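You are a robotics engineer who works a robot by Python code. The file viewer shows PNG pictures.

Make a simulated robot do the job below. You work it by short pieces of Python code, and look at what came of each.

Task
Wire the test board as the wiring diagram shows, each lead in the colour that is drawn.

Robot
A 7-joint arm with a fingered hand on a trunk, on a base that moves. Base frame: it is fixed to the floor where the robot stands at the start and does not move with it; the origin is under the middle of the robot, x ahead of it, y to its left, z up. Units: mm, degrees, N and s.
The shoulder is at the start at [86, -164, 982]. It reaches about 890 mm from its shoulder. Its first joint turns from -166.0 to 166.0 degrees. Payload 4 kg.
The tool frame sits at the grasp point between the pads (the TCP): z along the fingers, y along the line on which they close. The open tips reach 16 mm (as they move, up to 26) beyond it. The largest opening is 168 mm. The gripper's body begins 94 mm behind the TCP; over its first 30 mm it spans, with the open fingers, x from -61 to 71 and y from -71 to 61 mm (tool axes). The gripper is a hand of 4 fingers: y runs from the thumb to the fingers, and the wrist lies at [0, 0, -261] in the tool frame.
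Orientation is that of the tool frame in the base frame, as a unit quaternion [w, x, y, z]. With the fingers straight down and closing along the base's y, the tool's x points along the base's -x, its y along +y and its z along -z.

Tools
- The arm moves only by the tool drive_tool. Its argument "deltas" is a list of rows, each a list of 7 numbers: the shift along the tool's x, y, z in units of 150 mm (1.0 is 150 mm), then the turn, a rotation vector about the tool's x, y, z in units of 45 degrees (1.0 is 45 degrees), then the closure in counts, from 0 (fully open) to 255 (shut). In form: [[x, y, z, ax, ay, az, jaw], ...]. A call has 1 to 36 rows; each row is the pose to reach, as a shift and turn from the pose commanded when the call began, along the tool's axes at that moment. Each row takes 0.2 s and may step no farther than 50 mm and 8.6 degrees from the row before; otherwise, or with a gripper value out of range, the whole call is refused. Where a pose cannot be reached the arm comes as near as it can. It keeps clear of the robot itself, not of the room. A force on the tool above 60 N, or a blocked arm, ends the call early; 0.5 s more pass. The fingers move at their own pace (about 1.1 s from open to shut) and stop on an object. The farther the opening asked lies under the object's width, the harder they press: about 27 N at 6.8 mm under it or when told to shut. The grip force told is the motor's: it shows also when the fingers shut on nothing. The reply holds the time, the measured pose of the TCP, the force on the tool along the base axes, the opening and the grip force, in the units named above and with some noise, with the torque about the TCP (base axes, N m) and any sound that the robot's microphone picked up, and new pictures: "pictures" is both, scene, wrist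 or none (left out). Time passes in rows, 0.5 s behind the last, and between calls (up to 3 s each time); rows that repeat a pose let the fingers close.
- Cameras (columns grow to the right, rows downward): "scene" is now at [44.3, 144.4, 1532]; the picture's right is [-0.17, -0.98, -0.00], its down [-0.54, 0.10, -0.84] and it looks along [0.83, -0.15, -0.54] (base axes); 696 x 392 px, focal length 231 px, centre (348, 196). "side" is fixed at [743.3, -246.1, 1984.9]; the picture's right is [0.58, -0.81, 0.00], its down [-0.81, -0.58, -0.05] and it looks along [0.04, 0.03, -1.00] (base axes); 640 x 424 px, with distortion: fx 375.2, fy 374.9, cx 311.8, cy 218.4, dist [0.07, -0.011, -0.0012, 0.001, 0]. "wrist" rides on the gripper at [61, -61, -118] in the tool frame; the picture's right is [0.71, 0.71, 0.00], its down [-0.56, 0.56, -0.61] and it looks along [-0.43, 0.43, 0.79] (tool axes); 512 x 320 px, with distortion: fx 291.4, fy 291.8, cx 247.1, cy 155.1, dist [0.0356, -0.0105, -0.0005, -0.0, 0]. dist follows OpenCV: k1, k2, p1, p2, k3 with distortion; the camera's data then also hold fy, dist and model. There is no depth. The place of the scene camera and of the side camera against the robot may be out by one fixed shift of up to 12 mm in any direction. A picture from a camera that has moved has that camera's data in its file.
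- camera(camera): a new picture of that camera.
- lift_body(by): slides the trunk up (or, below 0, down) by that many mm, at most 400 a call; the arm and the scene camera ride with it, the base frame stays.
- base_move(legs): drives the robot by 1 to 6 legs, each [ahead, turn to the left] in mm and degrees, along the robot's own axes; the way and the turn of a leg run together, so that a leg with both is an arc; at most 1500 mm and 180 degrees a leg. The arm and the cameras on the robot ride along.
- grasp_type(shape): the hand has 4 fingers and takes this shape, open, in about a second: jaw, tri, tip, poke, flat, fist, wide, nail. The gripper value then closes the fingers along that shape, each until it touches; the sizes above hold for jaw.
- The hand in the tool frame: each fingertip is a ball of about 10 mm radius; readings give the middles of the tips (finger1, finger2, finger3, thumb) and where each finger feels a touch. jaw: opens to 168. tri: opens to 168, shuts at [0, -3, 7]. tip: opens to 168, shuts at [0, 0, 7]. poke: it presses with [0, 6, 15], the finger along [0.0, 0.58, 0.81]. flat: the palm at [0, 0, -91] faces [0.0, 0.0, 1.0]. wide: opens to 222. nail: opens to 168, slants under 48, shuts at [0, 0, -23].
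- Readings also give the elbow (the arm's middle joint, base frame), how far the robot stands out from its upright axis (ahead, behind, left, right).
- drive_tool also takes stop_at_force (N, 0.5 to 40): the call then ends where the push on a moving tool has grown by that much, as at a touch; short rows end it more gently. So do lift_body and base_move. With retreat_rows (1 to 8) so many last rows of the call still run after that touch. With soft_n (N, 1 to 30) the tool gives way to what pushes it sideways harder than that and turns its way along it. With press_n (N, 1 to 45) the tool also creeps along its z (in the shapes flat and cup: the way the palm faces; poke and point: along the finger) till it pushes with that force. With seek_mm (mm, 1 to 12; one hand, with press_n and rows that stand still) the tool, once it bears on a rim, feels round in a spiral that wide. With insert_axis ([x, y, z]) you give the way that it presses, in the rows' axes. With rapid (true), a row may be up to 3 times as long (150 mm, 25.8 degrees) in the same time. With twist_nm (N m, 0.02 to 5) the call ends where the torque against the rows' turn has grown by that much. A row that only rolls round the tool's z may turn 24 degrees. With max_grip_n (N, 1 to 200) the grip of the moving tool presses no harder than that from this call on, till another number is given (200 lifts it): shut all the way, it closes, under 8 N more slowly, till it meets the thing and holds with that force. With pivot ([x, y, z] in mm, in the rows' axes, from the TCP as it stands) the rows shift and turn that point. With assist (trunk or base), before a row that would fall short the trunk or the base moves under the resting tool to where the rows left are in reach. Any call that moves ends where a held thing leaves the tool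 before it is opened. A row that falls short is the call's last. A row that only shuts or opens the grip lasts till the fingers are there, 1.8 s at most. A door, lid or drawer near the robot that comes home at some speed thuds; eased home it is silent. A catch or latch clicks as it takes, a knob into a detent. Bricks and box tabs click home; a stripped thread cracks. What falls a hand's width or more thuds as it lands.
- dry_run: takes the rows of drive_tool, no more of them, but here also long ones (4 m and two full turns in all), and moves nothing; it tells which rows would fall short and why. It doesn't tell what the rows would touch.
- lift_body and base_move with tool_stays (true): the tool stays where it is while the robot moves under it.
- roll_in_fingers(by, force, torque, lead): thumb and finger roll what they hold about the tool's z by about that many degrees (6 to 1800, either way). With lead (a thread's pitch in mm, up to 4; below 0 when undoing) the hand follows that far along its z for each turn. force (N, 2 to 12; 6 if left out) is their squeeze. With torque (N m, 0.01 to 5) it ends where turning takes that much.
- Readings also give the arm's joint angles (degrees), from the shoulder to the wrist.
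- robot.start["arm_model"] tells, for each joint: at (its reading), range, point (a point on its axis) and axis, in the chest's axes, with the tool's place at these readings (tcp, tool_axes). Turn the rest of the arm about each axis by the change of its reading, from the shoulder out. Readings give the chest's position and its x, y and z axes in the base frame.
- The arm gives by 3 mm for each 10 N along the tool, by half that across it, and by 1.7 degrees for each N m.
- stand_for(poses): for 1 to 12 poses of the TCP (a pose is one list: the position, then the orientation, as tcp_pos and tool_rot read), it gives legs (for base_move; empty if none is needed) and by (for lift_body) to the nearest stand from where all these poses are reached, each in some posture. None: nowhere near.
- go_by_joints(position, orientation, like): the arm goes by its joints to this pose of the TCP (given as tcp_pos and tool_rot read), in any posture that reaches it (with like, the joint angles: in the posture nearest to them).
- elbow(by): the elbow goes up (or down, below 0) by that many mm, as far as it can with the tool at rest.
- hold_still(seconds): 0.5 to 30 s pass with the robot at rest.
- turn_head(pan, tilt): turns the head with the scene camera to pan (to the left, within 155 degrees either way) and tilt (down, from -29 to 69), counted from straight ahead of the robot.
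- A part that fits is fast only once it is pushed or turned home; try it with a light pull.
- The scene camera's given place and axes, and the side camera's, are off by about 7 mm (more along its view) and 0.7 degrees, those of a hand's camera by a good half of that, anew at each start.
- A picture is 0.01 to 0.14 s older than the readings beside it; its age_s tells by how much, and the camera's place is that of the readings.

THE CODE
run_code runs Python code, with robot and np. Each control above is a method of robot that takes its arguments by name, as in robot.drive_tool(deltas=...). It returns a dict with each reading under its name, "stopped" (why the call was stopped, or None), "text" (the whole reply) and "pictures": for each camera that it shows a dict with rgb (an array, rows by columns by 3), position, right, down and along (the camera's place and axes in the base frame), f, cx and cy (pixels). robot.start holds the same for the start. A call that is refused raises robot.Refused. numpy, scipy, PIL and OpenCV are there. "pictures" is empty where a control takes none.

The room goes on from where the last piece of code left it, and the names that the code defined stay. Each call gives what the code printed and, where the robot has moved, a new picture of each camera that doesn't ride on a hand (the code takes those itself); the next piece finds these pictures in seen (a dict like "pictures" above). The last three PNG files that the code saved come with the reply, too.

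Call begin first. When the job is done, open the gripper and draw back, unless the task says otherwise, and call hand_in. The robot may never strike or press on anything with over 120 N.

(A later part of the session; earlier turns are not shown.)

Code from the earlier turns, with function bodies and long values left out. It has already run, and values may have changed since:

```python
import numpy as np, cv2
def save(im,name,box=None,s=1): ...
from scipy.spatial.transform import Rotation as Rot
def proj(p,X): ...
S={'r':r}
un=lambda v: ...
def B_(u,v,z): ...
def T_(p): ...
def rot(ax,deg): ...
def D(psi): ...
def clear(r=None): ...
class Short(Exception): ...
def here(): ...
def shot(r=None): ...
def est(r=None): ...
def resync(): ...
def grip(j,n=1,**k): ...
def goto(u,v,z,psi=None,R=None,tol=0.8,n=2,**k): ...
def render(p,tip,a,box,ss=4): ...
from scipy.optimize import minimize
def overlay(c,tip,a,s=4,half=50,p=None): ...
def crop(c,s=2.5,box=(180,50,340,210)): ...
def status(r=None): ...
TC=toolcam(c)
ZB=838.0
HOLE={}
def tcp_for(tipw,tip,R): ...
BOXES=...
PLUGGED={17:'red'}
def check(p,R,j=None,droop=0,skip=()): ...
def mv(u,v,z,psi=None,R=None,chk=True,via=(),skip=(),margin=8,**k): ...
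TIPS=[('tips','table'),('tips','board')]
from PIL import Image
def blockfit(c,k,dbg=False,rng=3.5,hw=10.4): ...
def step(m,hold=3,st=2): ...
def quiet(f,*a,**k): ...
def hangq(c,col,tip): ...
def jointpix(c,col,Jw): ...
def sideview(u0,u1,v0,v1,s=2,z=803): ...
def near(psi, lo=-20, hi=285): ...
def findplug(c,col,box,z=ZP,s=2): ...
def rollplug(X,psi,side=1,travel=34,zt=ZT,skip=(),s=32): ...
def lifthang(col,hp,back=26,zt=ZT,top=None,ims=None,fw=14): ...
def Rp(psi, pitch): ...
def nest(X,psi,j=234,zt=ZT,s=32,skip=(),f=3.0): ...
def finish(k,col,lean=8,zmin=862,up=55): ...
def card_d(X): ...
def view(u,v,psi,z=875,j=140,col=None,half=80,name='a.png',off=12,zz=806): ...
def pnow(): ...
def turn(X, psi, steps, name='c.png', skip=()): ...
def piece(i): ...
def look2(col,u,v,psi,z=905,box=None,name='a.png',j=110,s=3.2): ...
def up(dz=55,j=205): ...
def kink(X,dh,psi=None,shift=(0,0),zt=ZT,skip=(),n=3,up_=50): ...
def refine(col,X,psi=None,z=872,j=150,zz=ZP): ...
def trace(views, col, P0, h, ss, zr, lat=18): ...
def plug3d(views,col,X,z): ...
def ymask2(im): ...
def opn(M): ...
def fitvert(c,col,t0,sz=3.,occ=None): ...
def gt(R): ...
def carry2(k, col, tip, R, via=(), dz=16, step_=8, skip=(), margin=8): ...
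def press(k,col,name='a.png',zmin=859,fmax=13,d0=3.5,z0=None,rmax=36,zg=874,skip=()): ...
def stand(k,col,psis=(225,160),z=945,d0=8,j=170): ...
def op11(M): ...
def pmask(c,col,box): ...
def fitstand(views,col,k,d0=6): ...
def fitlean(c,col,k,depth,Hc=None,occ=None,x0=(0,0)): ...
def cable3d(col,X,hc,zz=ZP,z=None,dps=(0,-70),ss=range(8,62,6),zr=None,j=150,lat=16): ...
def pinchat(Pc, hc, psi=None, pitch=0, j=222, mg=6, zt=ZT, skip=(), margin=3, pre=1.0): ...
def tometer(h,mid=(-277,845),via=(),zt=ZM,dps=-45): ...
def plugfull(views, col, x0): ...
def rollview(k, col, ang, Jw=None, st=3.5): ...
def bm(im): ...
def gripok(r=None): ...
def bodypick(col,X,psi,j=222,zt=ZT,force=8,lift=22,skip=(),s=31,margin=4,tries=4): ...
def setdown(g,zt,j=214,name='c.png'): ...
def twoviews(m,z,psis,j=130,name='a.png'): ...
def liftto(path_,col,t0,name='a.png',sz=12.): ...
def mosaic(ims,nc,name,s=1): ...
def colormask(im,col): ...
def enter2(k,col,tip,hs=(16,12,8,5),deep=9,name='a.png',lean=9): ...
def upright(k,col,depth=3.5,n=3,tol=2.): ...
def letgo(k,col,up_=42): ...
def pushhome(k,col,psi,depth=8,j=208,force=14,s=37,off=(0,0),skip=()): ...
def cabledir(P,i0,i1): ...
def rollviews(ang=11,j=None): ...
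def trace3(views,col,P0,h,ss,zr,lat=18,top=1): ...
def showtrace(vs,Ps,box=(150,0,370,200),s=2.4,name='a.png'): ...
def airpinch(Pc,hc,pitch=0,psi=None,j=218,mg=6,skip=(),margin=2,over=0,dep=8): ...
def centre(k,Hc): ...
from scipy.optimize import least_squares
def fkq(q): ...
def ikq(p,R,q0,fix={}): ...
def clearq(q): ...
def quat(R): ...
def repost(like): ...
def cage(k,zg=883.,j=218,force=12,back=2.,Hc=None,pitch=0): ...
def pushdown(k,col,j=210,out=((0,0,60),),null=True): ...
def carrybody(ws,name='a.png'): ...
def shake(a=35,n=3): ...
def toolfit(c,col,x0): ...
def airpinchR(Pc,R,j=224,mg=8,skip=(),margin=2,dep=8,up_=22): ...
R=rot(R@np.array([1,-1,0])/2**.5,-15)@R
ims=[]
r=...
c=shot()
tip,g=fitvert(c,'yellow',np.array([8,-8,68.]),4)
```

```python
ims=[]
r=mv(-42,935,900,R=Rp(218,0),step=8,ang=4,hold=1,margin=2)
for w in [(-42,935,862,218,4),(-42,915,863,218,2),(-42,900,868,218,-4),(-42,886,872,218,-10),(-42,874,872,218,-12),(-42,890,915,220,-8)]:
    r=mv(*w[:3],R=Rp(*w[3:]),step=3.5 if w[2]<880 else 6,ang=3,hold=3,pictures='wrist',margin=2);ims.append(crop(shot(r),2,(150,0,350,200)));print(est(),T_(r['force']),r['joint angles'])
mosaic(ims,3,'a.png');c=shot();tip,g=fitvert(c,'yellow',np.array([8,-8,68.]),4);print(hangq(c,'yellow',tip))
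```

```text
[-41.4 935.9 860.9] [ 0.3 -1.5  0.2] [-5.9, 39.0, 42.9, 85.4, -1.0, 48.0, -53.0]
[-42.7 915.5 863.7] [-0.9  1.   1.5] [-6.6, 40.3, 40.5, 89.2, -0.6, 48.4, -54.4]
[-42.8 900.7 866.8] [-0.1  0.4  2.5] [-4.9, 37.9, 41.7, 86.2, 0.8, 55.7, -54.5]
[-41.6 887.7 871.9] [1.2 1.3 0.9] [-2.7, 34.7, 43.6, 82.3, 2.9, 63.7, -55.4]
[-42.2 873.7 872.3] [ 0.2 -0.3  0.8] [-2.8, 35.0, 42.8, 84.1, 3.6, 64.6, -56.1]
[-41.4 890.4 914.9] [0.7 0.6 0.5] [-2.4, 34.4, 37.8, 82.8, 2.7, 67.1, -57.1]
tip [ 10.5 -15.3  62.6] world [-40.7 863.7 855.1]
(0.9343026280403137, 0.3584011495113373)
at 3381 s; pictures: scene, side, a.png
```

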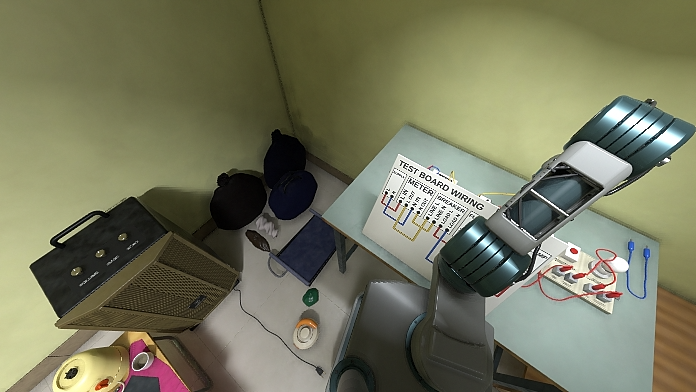

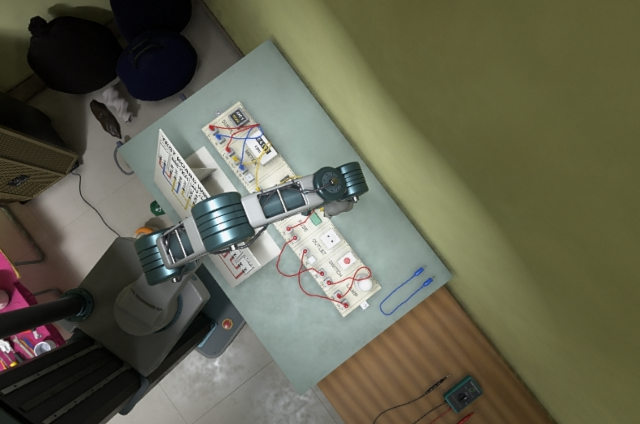

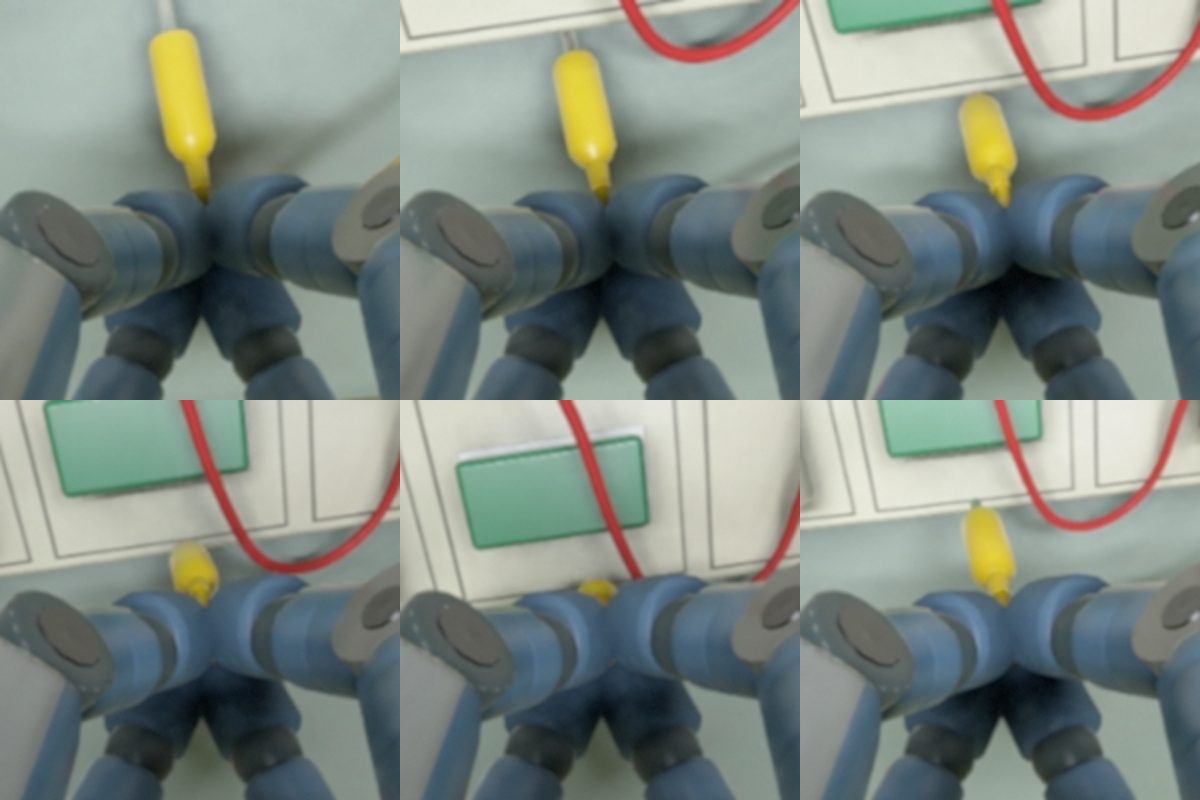

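```python
ims=[];cs=[]
for pt in (-14,2,14):
    r=mv(-60,925,925,R=Rp(205,pt),step=8,ang=3,hold=6,pictures='wrist',margin=2);c=shot(r);cs.append(c);ims.append(crop(c,7,(215,35,285,115)))
mosaic(ims,3,'a.png')
def toolfit2(c,col,x0,L=12.5,box=(205,25,290,101)):
    M=pmask(c,col,box);f_=np.array([1,-1,0])/2**.5;l_=np.array([1,1,0])/2**.5;z_=np.array([0,0,1.])
    def pose_(x):
        J_=x[0]*f_+x[1]*l_+x[2]*z_;p,h=np.radians(x[3:5]);a=un(np.cos(p)*f_+np.sin(p)*z_+np.tan(h)*l_);return J_+57*a,a
    def f(x):
        t,a=pose_(x);return ((M-op11(render(TC,t,a,box)))**2).sum()/10+((np.hypot(x[0]-7,x[2]-9)-L)/2.)**2
    r=minimize(f,np.array(x0,float),method='Nelder-Mead',options=dict(initial_simplex=np.array(x0,float)+np.vstack([np.zeros(5),np.diag([3,2,3,10,6])]),xatol=.1,fatol=.02))
    t,a=pose_(r.x);print(np.round(r.x,1),round(r.fun,1),'tip',t,'px',proj(TC,t)[0],'world dir',np.round(T_(c['tR']@a),2).tolist());return t,a
ov=[]
for c in cs:
    t,a=toolfit2(c,'yellow',[15,0,18,75,-6]);ov.append(overlay(c,t,a,5,45,p=TC))
mosaic(ov,3,'b.png')
```

```text
[15.4 -0.3 18.4 84.3 -9.8] 2.4 tip [  7.8 -21.9  74.3] px [234.9  51.7] world dir [0.05, -0.37, -0.93]
[15.  -0.2 18.9 81.7 -9.5] 1.7 tip [  9.6 -23.1  74.5] px [235.5  48.3] world dir [0.11, -0.16, -0.98]
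[15.5 -0.2 18.3 79.6 -8.9] 1.2 tip [ 11.8 -24.6  73.6] px [236.1  44.7] world dir [0.17, 0.0, -0.99]
at 3389 s; pictures: scene, side, a.png, b.png
```

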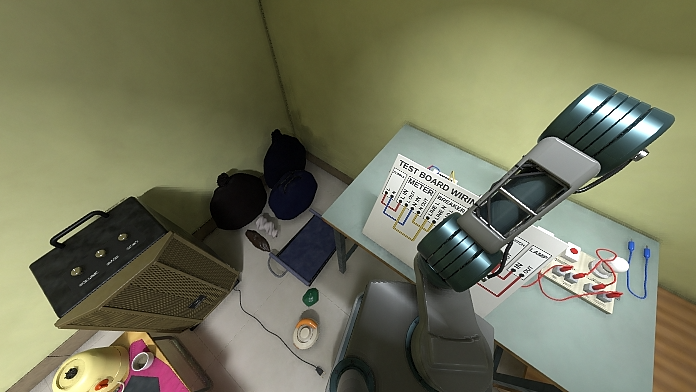

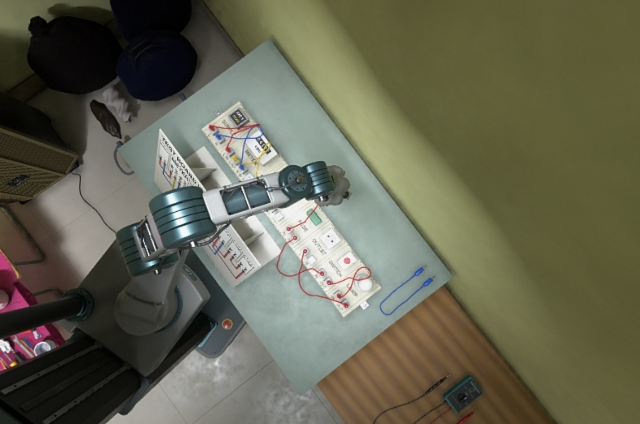

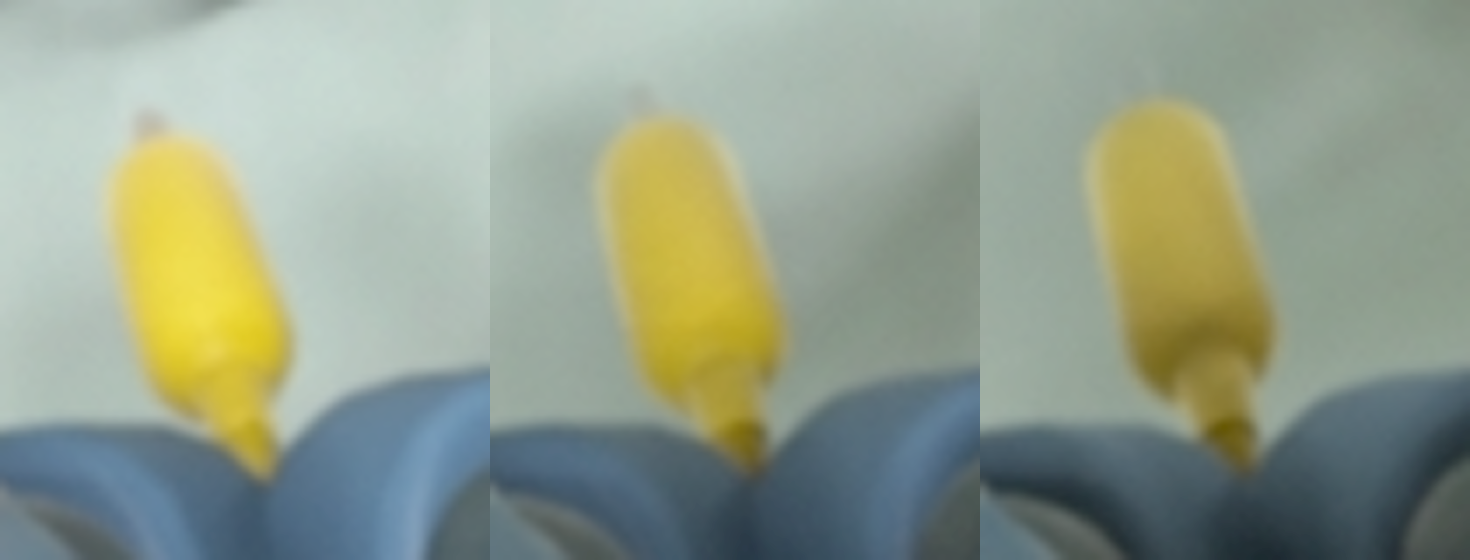

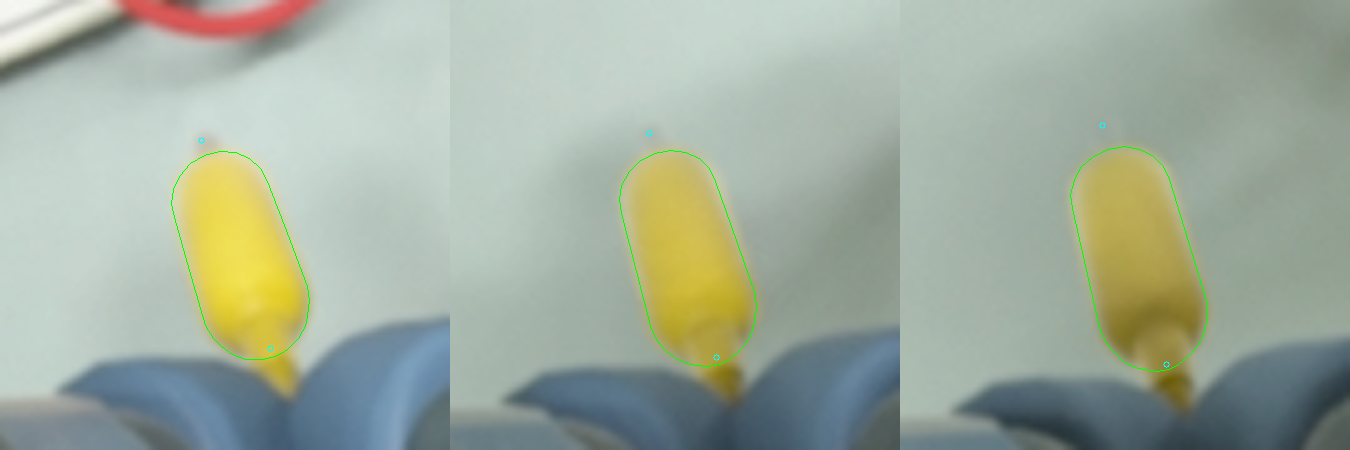

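```python
def Rvert(psi,a):
    # hand orientation near D(psi) for which the tool-frame direction a points down
    R0=D(psi);w=R0@a;ax=np.cross(w,[0,0,-1.]);return Rot.from_rotvec(un(ax)*np.arcsin(np.linalg.norm(ax))).as_matrix()@R0
f_=np.array([1,-1,0])/2**.5;l_=np.array([1,1,0])/2**.5
a=un(np.cos(np.radians(80.5))*f_+np.sin(np.radians(80.5))*np.array([0,0,1.])+np.tan(np.radians(-8.5))*l_)
R=Rvert(300,a);print(T_(-R[:,2]))
for dz in (22,-6): t=tcp_for(HOLE[6]+[0,0,dz],np.array([10.5,-23.5,73]),R);print(t,check(B_(*t),R)[:3])
for w in [(-110,925,975,Rp(225,5)),(-190,920,985,Rvert(265,a)),(-240,915,975,R)]:
    r=mv(*w[:3],R=w[3],step=9,ang=4,hold=4,pictures='wrist',margin=4);print(est(),clear(),r['joint angles'])
c=shot(r);t,a2=toolfit2(c,'yellow',[15,0,18,80,-8]);mosaic([crop(c,7,(215,35,285,115)),cv2.resize(c['rgb'],(896,560))],2,'a.png')
Image.fromarray(sideview(-450,70,700,1060,2)).save('b.png')
```

```text
[0.2 0.1 1. ]
[-264.2  749.8  936.5] [(39.0, 'f2tip', 'plug5'), (46.1, 'palm', 'card'), (55.6, 'f2tip', 'plug4')]
[-264.2  749.8  908.5] [(12.8, 'f2tip', 'plug5'), (38.0, 'f2tip', 'plug4'), (39.1, 'thumb', 'plug7')]
[-110.7  924.1  975.7] {'j2': 40, 'up': 109, 'fore': 181, 'hand': 203} [-13.8, 41.3, 28.4, 85.0, -1.7, 61.5, -53.6]
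[-190.6  918.7  986.2] {'j2': 33, 'up': 101, 'fore': 183, 'hand': 204} [-8.4, 36.1, 29.6, 82.9, -31.4, 64.7, -66.4]
[-241.   914.3  976. ] {'j2': 31, 'up': 87, 'fore': 169, 'hand': 212} [-6.1, 26.5, 37.6, 72.4, -39.5, 72.5, -85.5]
[15.8 -0.8 18.5 81.9 -9.8] 2.4 tip [  9.4 -24.2  74.1] px [234.1  47.6] world dir [-0.02, 0.03, -1.0]
at 3399 s; pictures: scene, side, a.png, b.png
```

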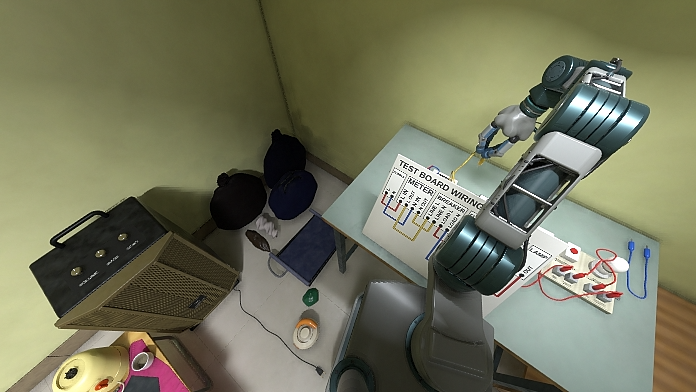

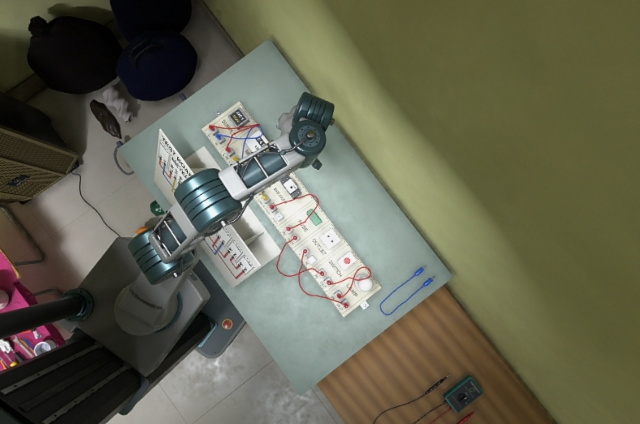

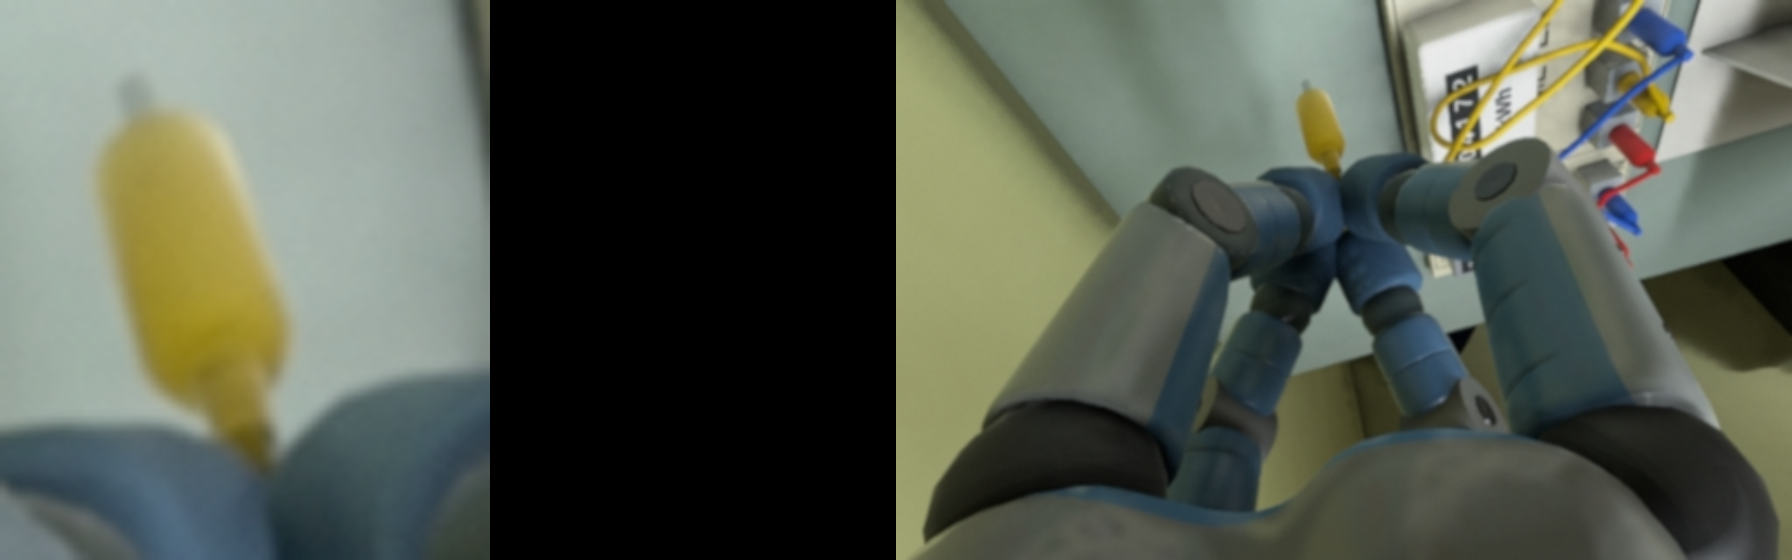

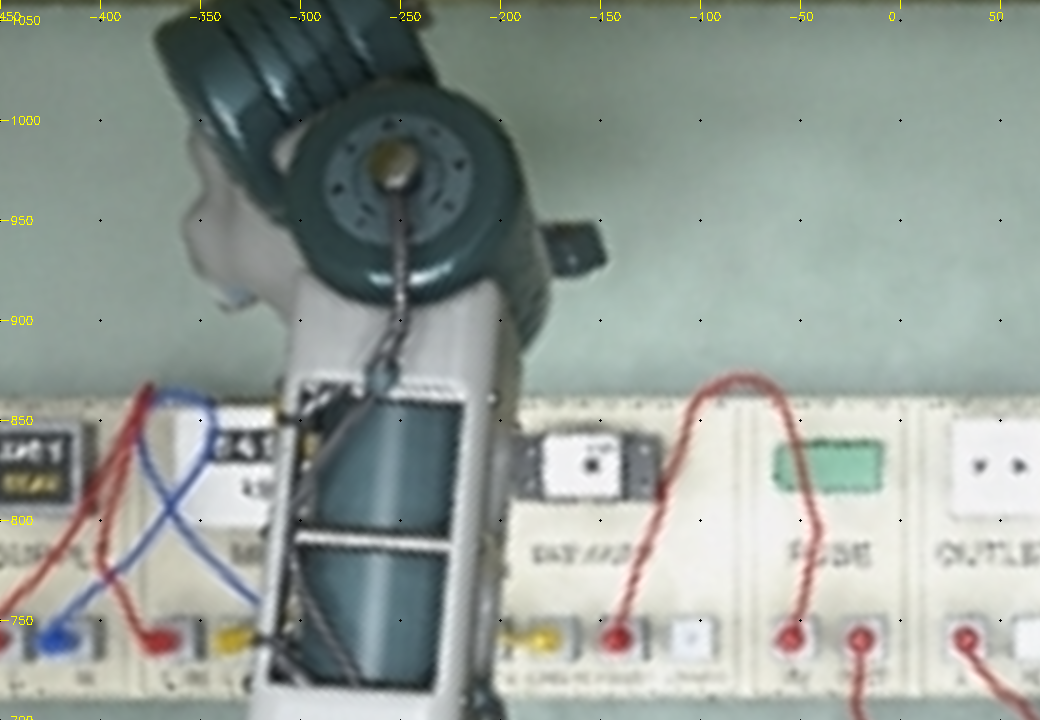

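```python
tipT=t.copy();aT=a2.copy();R=Rvert(300,(a+a2)/2)
t0=tcp_for(HOLE[6]+[0,0,25],tipT,R);print(t0,check(B_(t0[0],t0[1],990),R)[:2])
ims=[]
for w in [(-262,830,1000),(t0[0],t0[1],990),(t0[0],t0[1],960)]:
    r=mv(*w,R=R,step=8,ang=4,hold=4,pictures='wrist',margin=4);print(est(),clear(),r['joint angles']);ims.append(shot(r)['rgb'])
mosaic(ims,2,'a.png',1.4)
```

```text
[-264.7  749.6  940.6] [(55.2, 'f1', 'card'), (90.7, 'f3tip', 'plug5')]
[-262.7  830.1 1000.2] {'j2': 43, 'up': 119, 'fore': 189, 'hand': 132} [-17.7, 38.0, 20.1, 94.1, -31.7, 70.2, -93.7]
[-265.6  749.3  990.4] {'j2': 51, 'up': 127, 'fore': 164, 'hand': 51} [-22.9, 43.9, 5.4, 115.6, -24.1, 64.3, -102.6]
[-264.3  749.2  959.9] {'j2': 51, 'up': 127, 'fore': 141, 'hand': 50} [-23.0, 43.3, 8.0, 119.0, -20.0, 58.6, -106.7]
at 3408 s; pictures: scene, side, a.png
```

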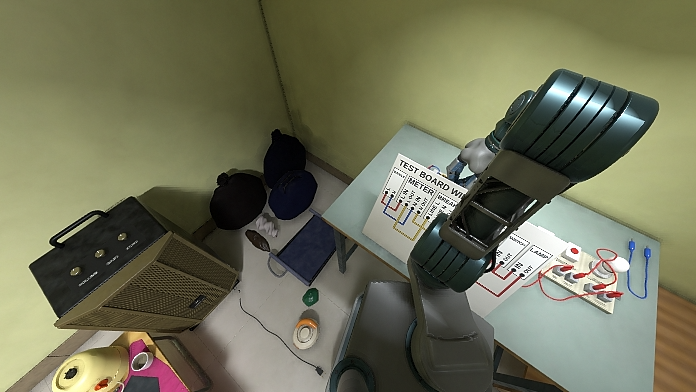

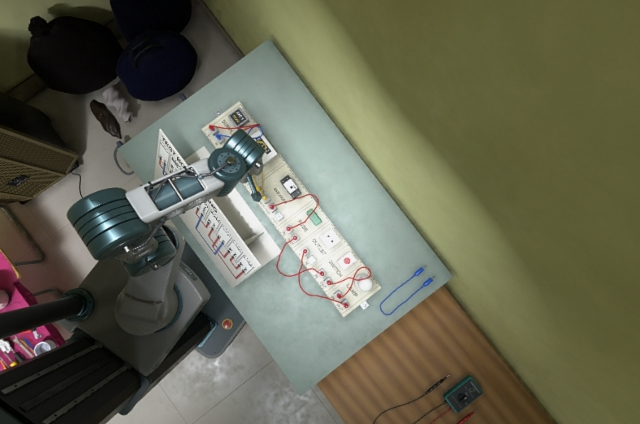

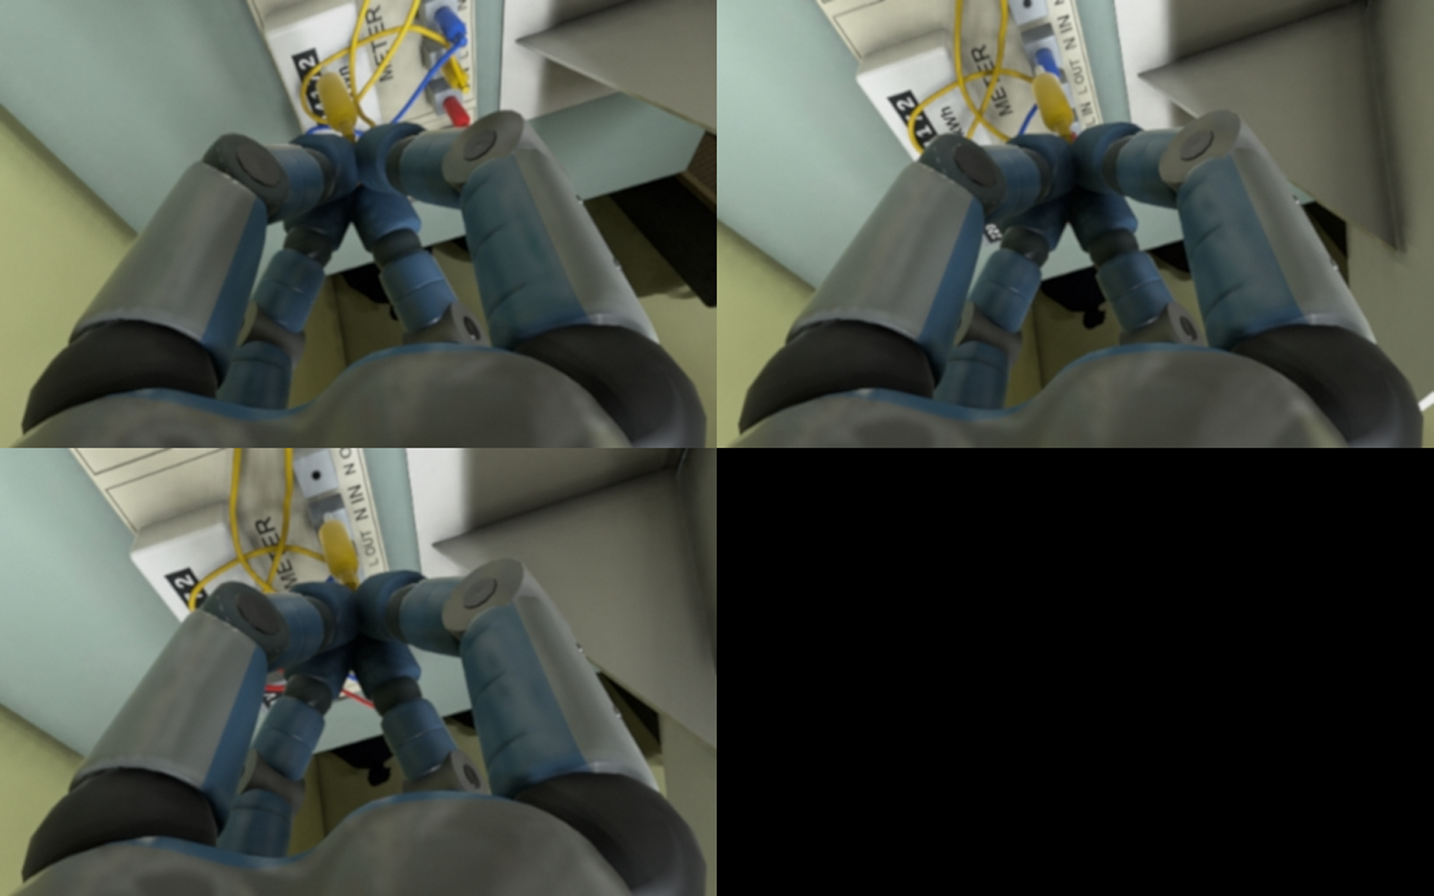

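```python
def ray3(c,k,tip):
    w=T_(c['tp']+c['tR']@tip);d=un(w-T_(c['tp']+c['tR']@TC['position']));d=d/-d[2]
    P_=w+d*(w[2]-ZB-1);Hc,q=blockfit(c,k);e=Hc-P_[:2]
    im=crop(c,6,(205,15,275,105))
    for q_,cl in ((proj(TC,tip)[0],(0,255,255)),(proj(c,B_(*Hc,ZB))[0],(255,0,0))): cv2.drawMarker(im,tuple(map(int,(q_-[205,15]+.5)*6-.5)),cl,cv2.MARKER_CROSS,9,1)
    print('h %.1f'%(w[2]-ZB),'err',np.round(e,1),'block',np.round(Hc-HOLE[k][:2],1));return e,d,w[2]-ZB,im
r=mv(*t0,R=R,step=6,hold=4,pictures='wrist',margin=4);c=shot(r);ims=[]
t,a2=toolfit2(c,'yellow',[15.8,-.8,18.5,82,-9.8]);e,d,hh,im=ray3(c,6,tipT);ims.append(im)
for tgt in (18,12):
    c=step(np.r_[e,0]+d*(hh-tgt),4,2.5);t,a2=toolfit2(c,'yellow',[15.8,-.8,18.5,82,-9.8]);e,d,hh,im=ray3(c,6,tipT);ims.append(im)
mosaic(ims,3,'a.png')
```

```text
[ 13.8  -0.4  19.2  78.7 -10.1] 26.0 tip [ 10.2 -24.9  74.2] px [234.2  45.8] world dir [0.05, 0.01, -1.0]
h 24.1 err [12.9 -1.3] block [1.3 0. ]
[ 15.9  -0.2  17.4  81.3 -10.1] 5.2 tip [ 10.  -24.5  72.9] px [234.4  47.2] world dir [0.0, 0.02, -1.0]
h 17.8 err [1.3 0.6] block [2.2 0. ]
[16.8 -0.4 16.5 82.3 -9.1] 4.0 tip [ 10.5 -23.9  72.2] px [235.5  47.6] world dir [-0.02, 0.01, -1.0]
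h 12.9 err [ 1.6 -0.8] block [3.2 0.2]
at 3415 s; pictures: scene, side, a.png
```

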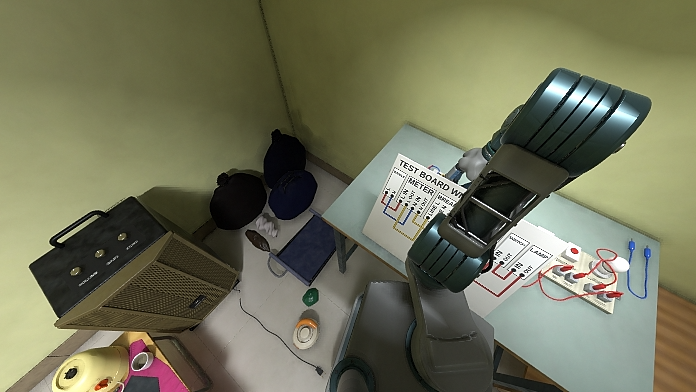

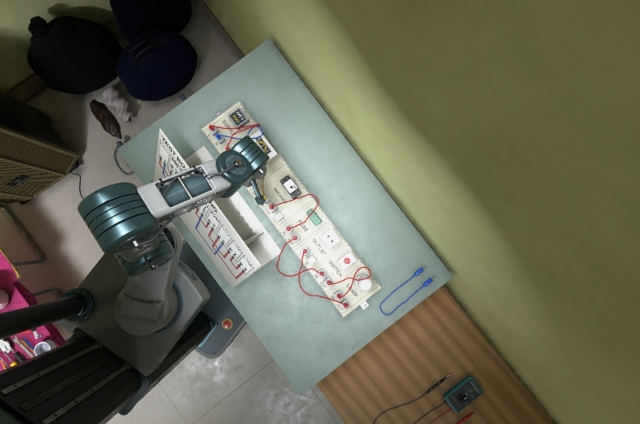

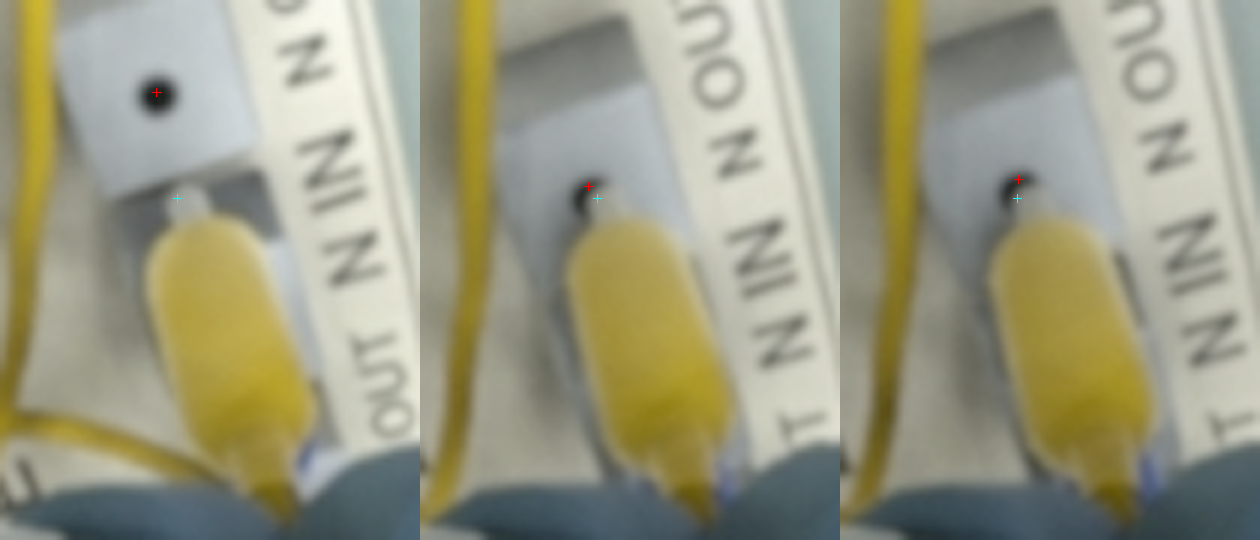

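```python
def tip_from_px(px,z):
    s=least_squares(lambda x:proj(TC,np.r_[x,z])[0]-px,[10.,-23.]);return np.r_[s.x,z]
tipT=tip_from_px(np.array([236.1,48.3]),72.);print(tipT)
Hc=HOLE[6][:2]+[1.0,0]
def ray4(c,Hc,tip):
    w=T_(c['tp']+c['tR']@tip);d=un(w-T_(c['tp']+c['tR']@TC['position']));d=d/-d[2]
    P_=w+d*(w[2]-ZB);e=Hc-P_[:2]
    im=crop(c,8,(215,25,265,85))
    for q_,cl in ((proj(TC,tip)[0],(0,255,255)),(proj(c,B_(*Hc,ZB))[0],(255,0,0))): cv2.drawMarker(im,tuple(map(int,(q_-[215,25]+.5)*8-.5)),cl,cv2.MARKER_CROSS,7,1)
    print('h %.1f'%(w[2]-ZB),'err',np.round(e,1));return e,d,w[2]-ZB,im
e,d,hh,im=ray4(shot(),Hc,tipT);ims=[im]
for tgt in (9,6):
    c=step(np.r_[e,0]+d*(hh-tgt),4,2.5);e,d,hh,im=ray4(c,Hc,tipT);ims.append(im)
mosaic(ims,3,'a.png')
```

```text
[ 10.5 -23.4  72. ]
h 15.1 err [0.8 0.2]
h 9.0 err [-0.3  0.1]
h 5.7 err [-0.5  0.8]
at 3418 s; pictures: scene, side, a.png
```

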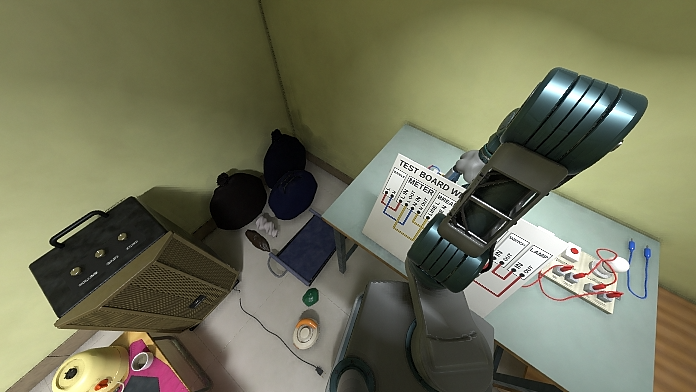

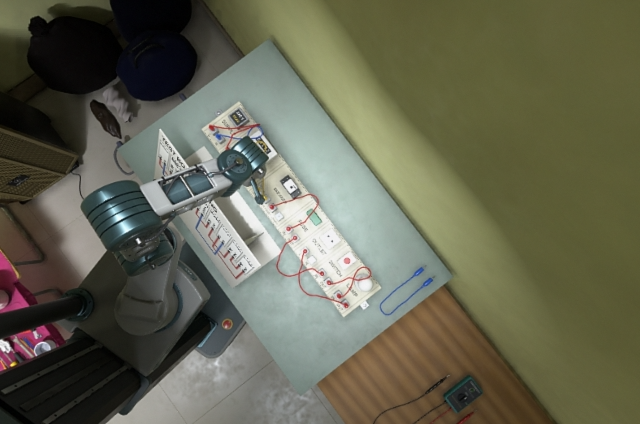

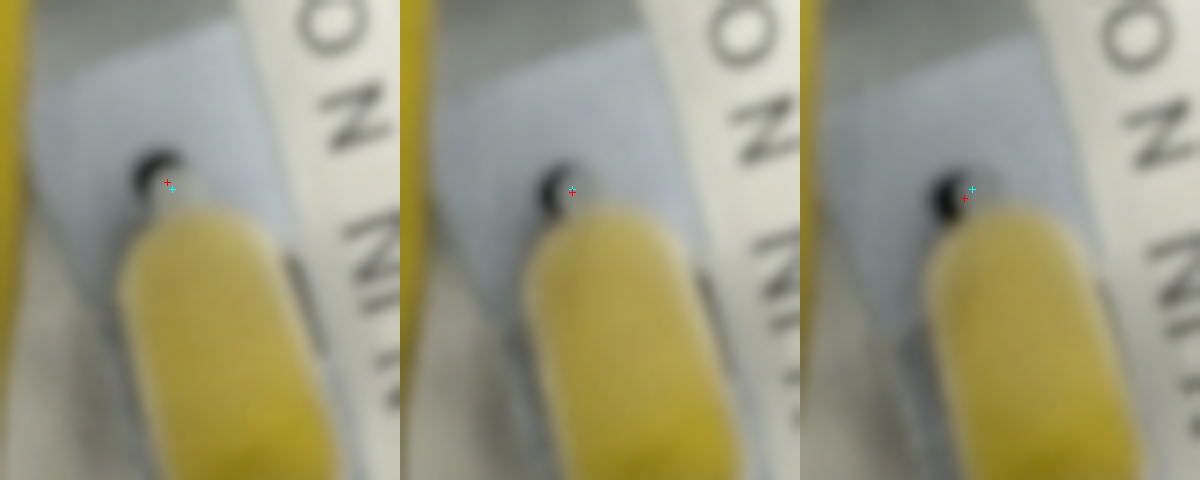

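```python
Hc=Hc+np.array([.3,1.2]);e,d,hh,im=ray4(shot(),Hc,tipT);ims=[]
c=step(np.r_[e,0]+d*(hh-4),4,2.5);e,d,hh,im=ray4(c,Hc,tipT);ims.append(im)
c=step(np.r_[.6*e,0]+d*(hh-0),4,1.5);e,d,hh,im=ray4(c,Hc,tipT);ims.append(im)
c=step(np.array([0,0,-4.]),4,1.5);e,d,hh,im=ray4(c,Hc,tipT);ims.append(im);status()
mosaic(ims,3,'a.png')
```

```text
h 5.7 err [-0.2  2. ]
h 4.0 err [ 0.8 -0.5]
h -0.5 err [-1.   0.7]
h -3.8 err [-2.3 -0.7]
at [-263.9  752.   909.5] gap 0.0 grip 8.3 F [ 0.2 -0.1  2.4] tips [[14, 0, 6], [0, 11, 9], [-11, -1, 8], [0, -8, 8]] touch None
at 3422 s; pictures: scene, side, a.png
```

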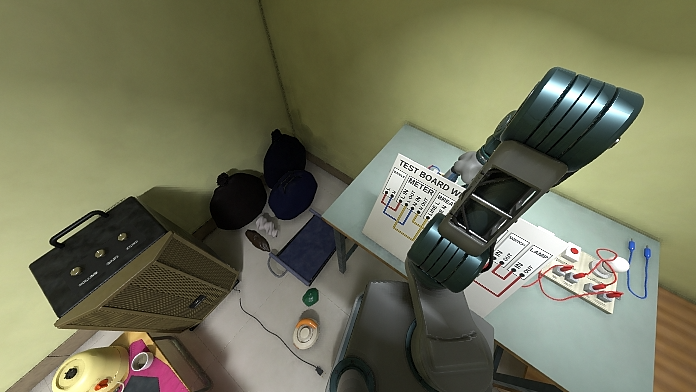

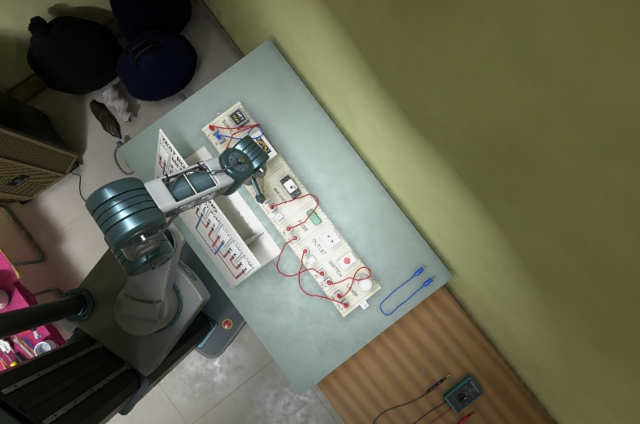

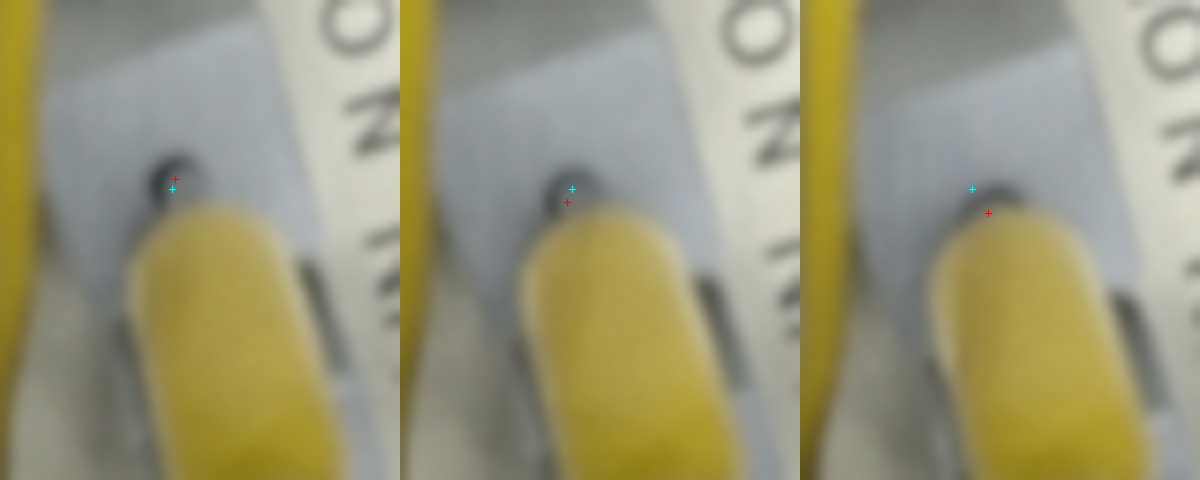

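```python
c=step(np.array([0,0,-2.5]),4,1.5);status();e,d,hh,im=ray4(c,Hc,tipT)
ln,ov=fitlean(c,'yellow',6,5,Hc=HOLE[6][:2]+[1.,0]);print(ln)
mosaic([im,cv2.resize(ov,(480,480))],2,'a.png');print(pnow(),Hc)
```

```text
at [-264.   751.5  907.6] gap 0.0 grip 7.6 F [ 0.1 -0.1  2.7] tips [[14, 0, 6], [0, 11, 9], [-11, -1, 8], [0, -8, 8]] touch None 
h -5.4 err [-2.5  0.2]
[2.4 0.2]
300.0341368128589 [-252.1  746. ]
at 3424 s; pictures: scene, side, a.png
```

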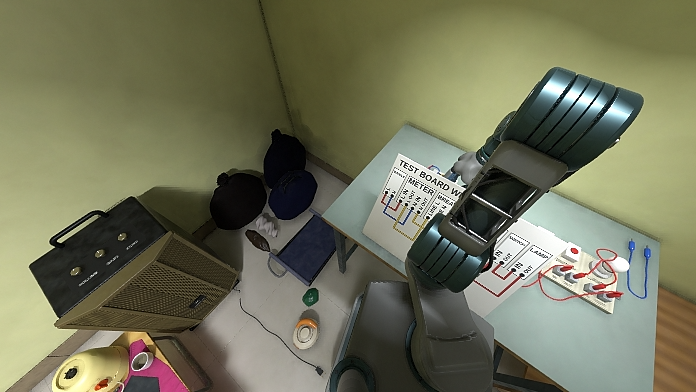

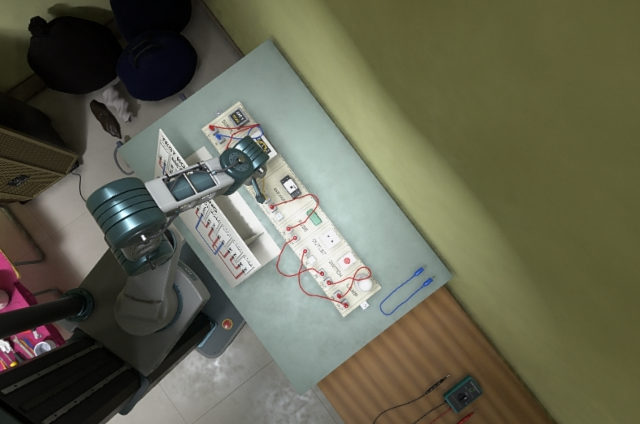

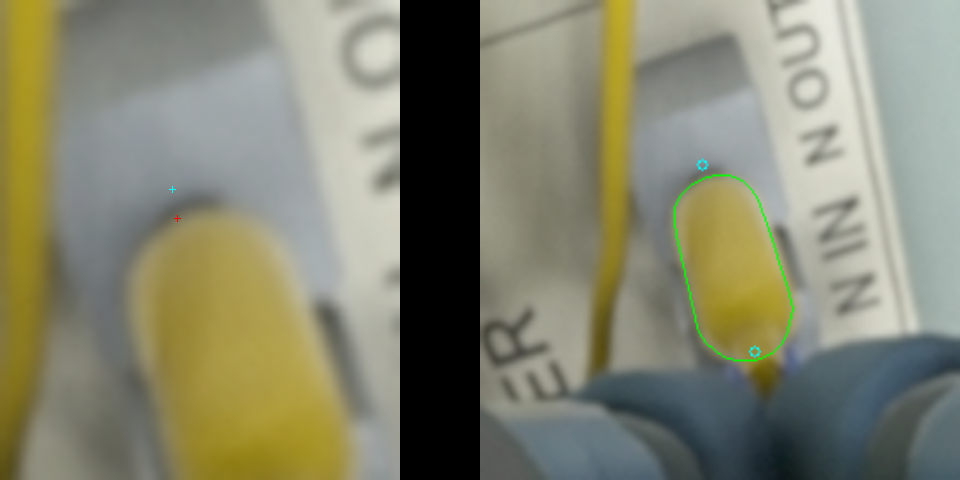

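```python
import inspect
print(HOLE)
print(PLUGGED)
status()
```

```text
{1: array([-439.4,  742.5,  838. ]), 2: array([-405.4,  742.9,  838. ]), 3: array([-355.4,  743.6,  838. ]), 4: array([-321.4,  744. ,  838. ]), 5: array([-287.4,  744.4,  838. ]), 6: array([-253.4,  744.8,  838. ]), 7: array([-203.4,  745.4,  838. ]), 8: array([-169.4,  745.8,  838. ]), 9: array([-135.2,  745.6,  838. ]), 10: array([-101.2,  746.1,  838. ]), 11: array([-51.7, 745.6, 838. ]), 12: array([-17.7, 746. , 838. ]), 13: array([ 32.3, 746.6, 838. ]), 14: array([ 66.3, 747. , 838. ]), 15: array([116.3, 747.6, 838. ]), 16: array([150.3, 748. , 838. ]), 17: array([200.3, 748.6, 838. ]), 18: array([234.3, 749.1, 838. ])}
{17: 'red', 16: 'red', 18: 'red', 13: 'red', 15: 'red', 12: 'red', 4: 'yellow', 7: 'yellow', 2: 'blue', 5: 'blue', 1: 'red', 3: 'red', 9: 'red', 11: 'red', 8: 'yellow'}
at [-264.   751.5  907.6] gap 0.0 grip 7.6 F [ 0.1 -0.1  2.7] tips [[14, 0, 6], [0, 11, 9], [-11, -1, 8], [0, -8, 8]] touch None
at 3424 s; pictures: none, as the robot has not moved
```

```python
c=shot();print(pnow(),S['cR'].round(2))
ln,ov=fitlean(c,'yellow',6,3.5);print(ln)
print(blockfit(c,6)[0])
save(c['rgb'],'a.png',s=2)
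```

```text
300.0341368128589 [[-1.  -0.2 -0.1]
 [-0.2  0.9  0.2]
 [ 0.   0.2 -1. ]]
[ 3.2 -0.2]
[-251.8  745. ]
at 3424 s; pictures: a.png
```

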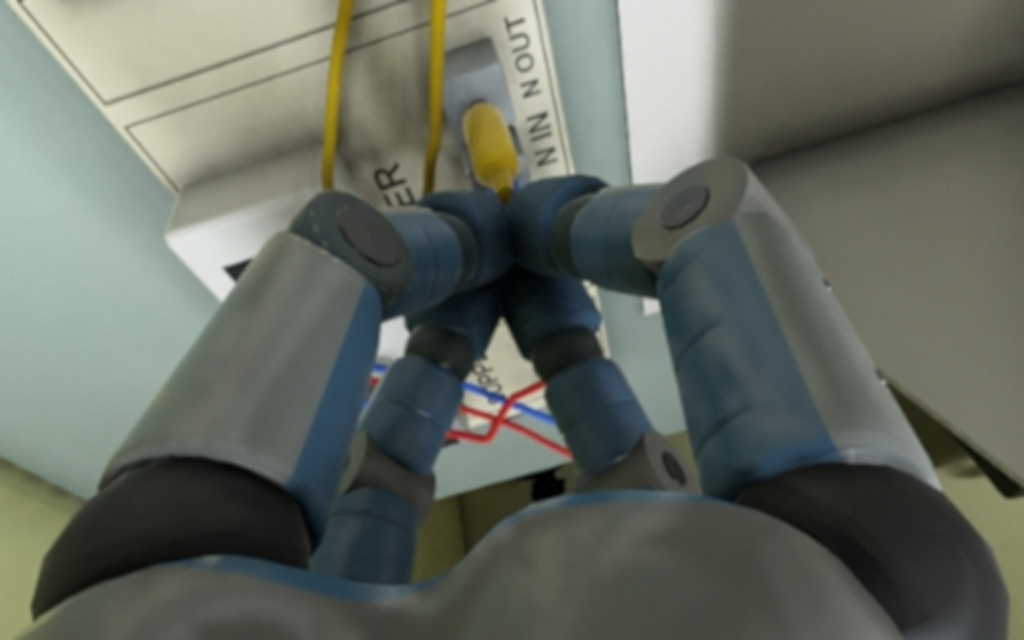

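```python
print(clear())
print(check(B_(-252,745,881),Rp(300,0),218)[:3],check(B_(-252,745,868),Rp(300,0),238)[:3],check(B_(-252,745,868),Rp(312,0),238)[:3])
c=cage(6,Hc=np.array([-251.8,745.]),pitch=0,back=1,zg=881.)
save(c['rgb'],'a.png',s=2);print(clear())
```

```text
{'j2': 55, 'up': 131, 'fore': 107, 'hand': 59}
[(1.3, 'f2', 'plug5'), (11.7, 'thumb', 'plug7'), (26.5, 'f2tip', 'blocks')] [(0.6, 'f2', 'plug5'), (10.4, 'thumb', 'plug7'), (13.0, 'f2tip', 'blocks')] [(6.7, 'f2', 'plug5'), (13.0, 'f2tip', 'blocks'), (16.1, 'thumb', 'plug7')]
[(1.1, 'f2', 'plug5'), (12.1, 'thumb', 'plug7')] [(13.0, 'f2tip', 'plug5'), (22.6, 'thumbtip', 'plug7')]
at [-253.1  745.1  881.4] gap 5.4 grip 12.1 F [0.1 0.1 0.4] tips [[13, 0, 7], [0, 14, 6], [-12, 0, 6], [0, -11, 6]] touch [[6.8, 0.3, 7.4], [0.6, 8.2, 6.1], [-5.3, 0.2, 6.7], [-0.5, -5.2, 6.6]] 
[]
{'j2': 66, 'up': 142, 'fore': 70, 'hand': 34}
at 3427 s; pictures: scene, side, a.png
```

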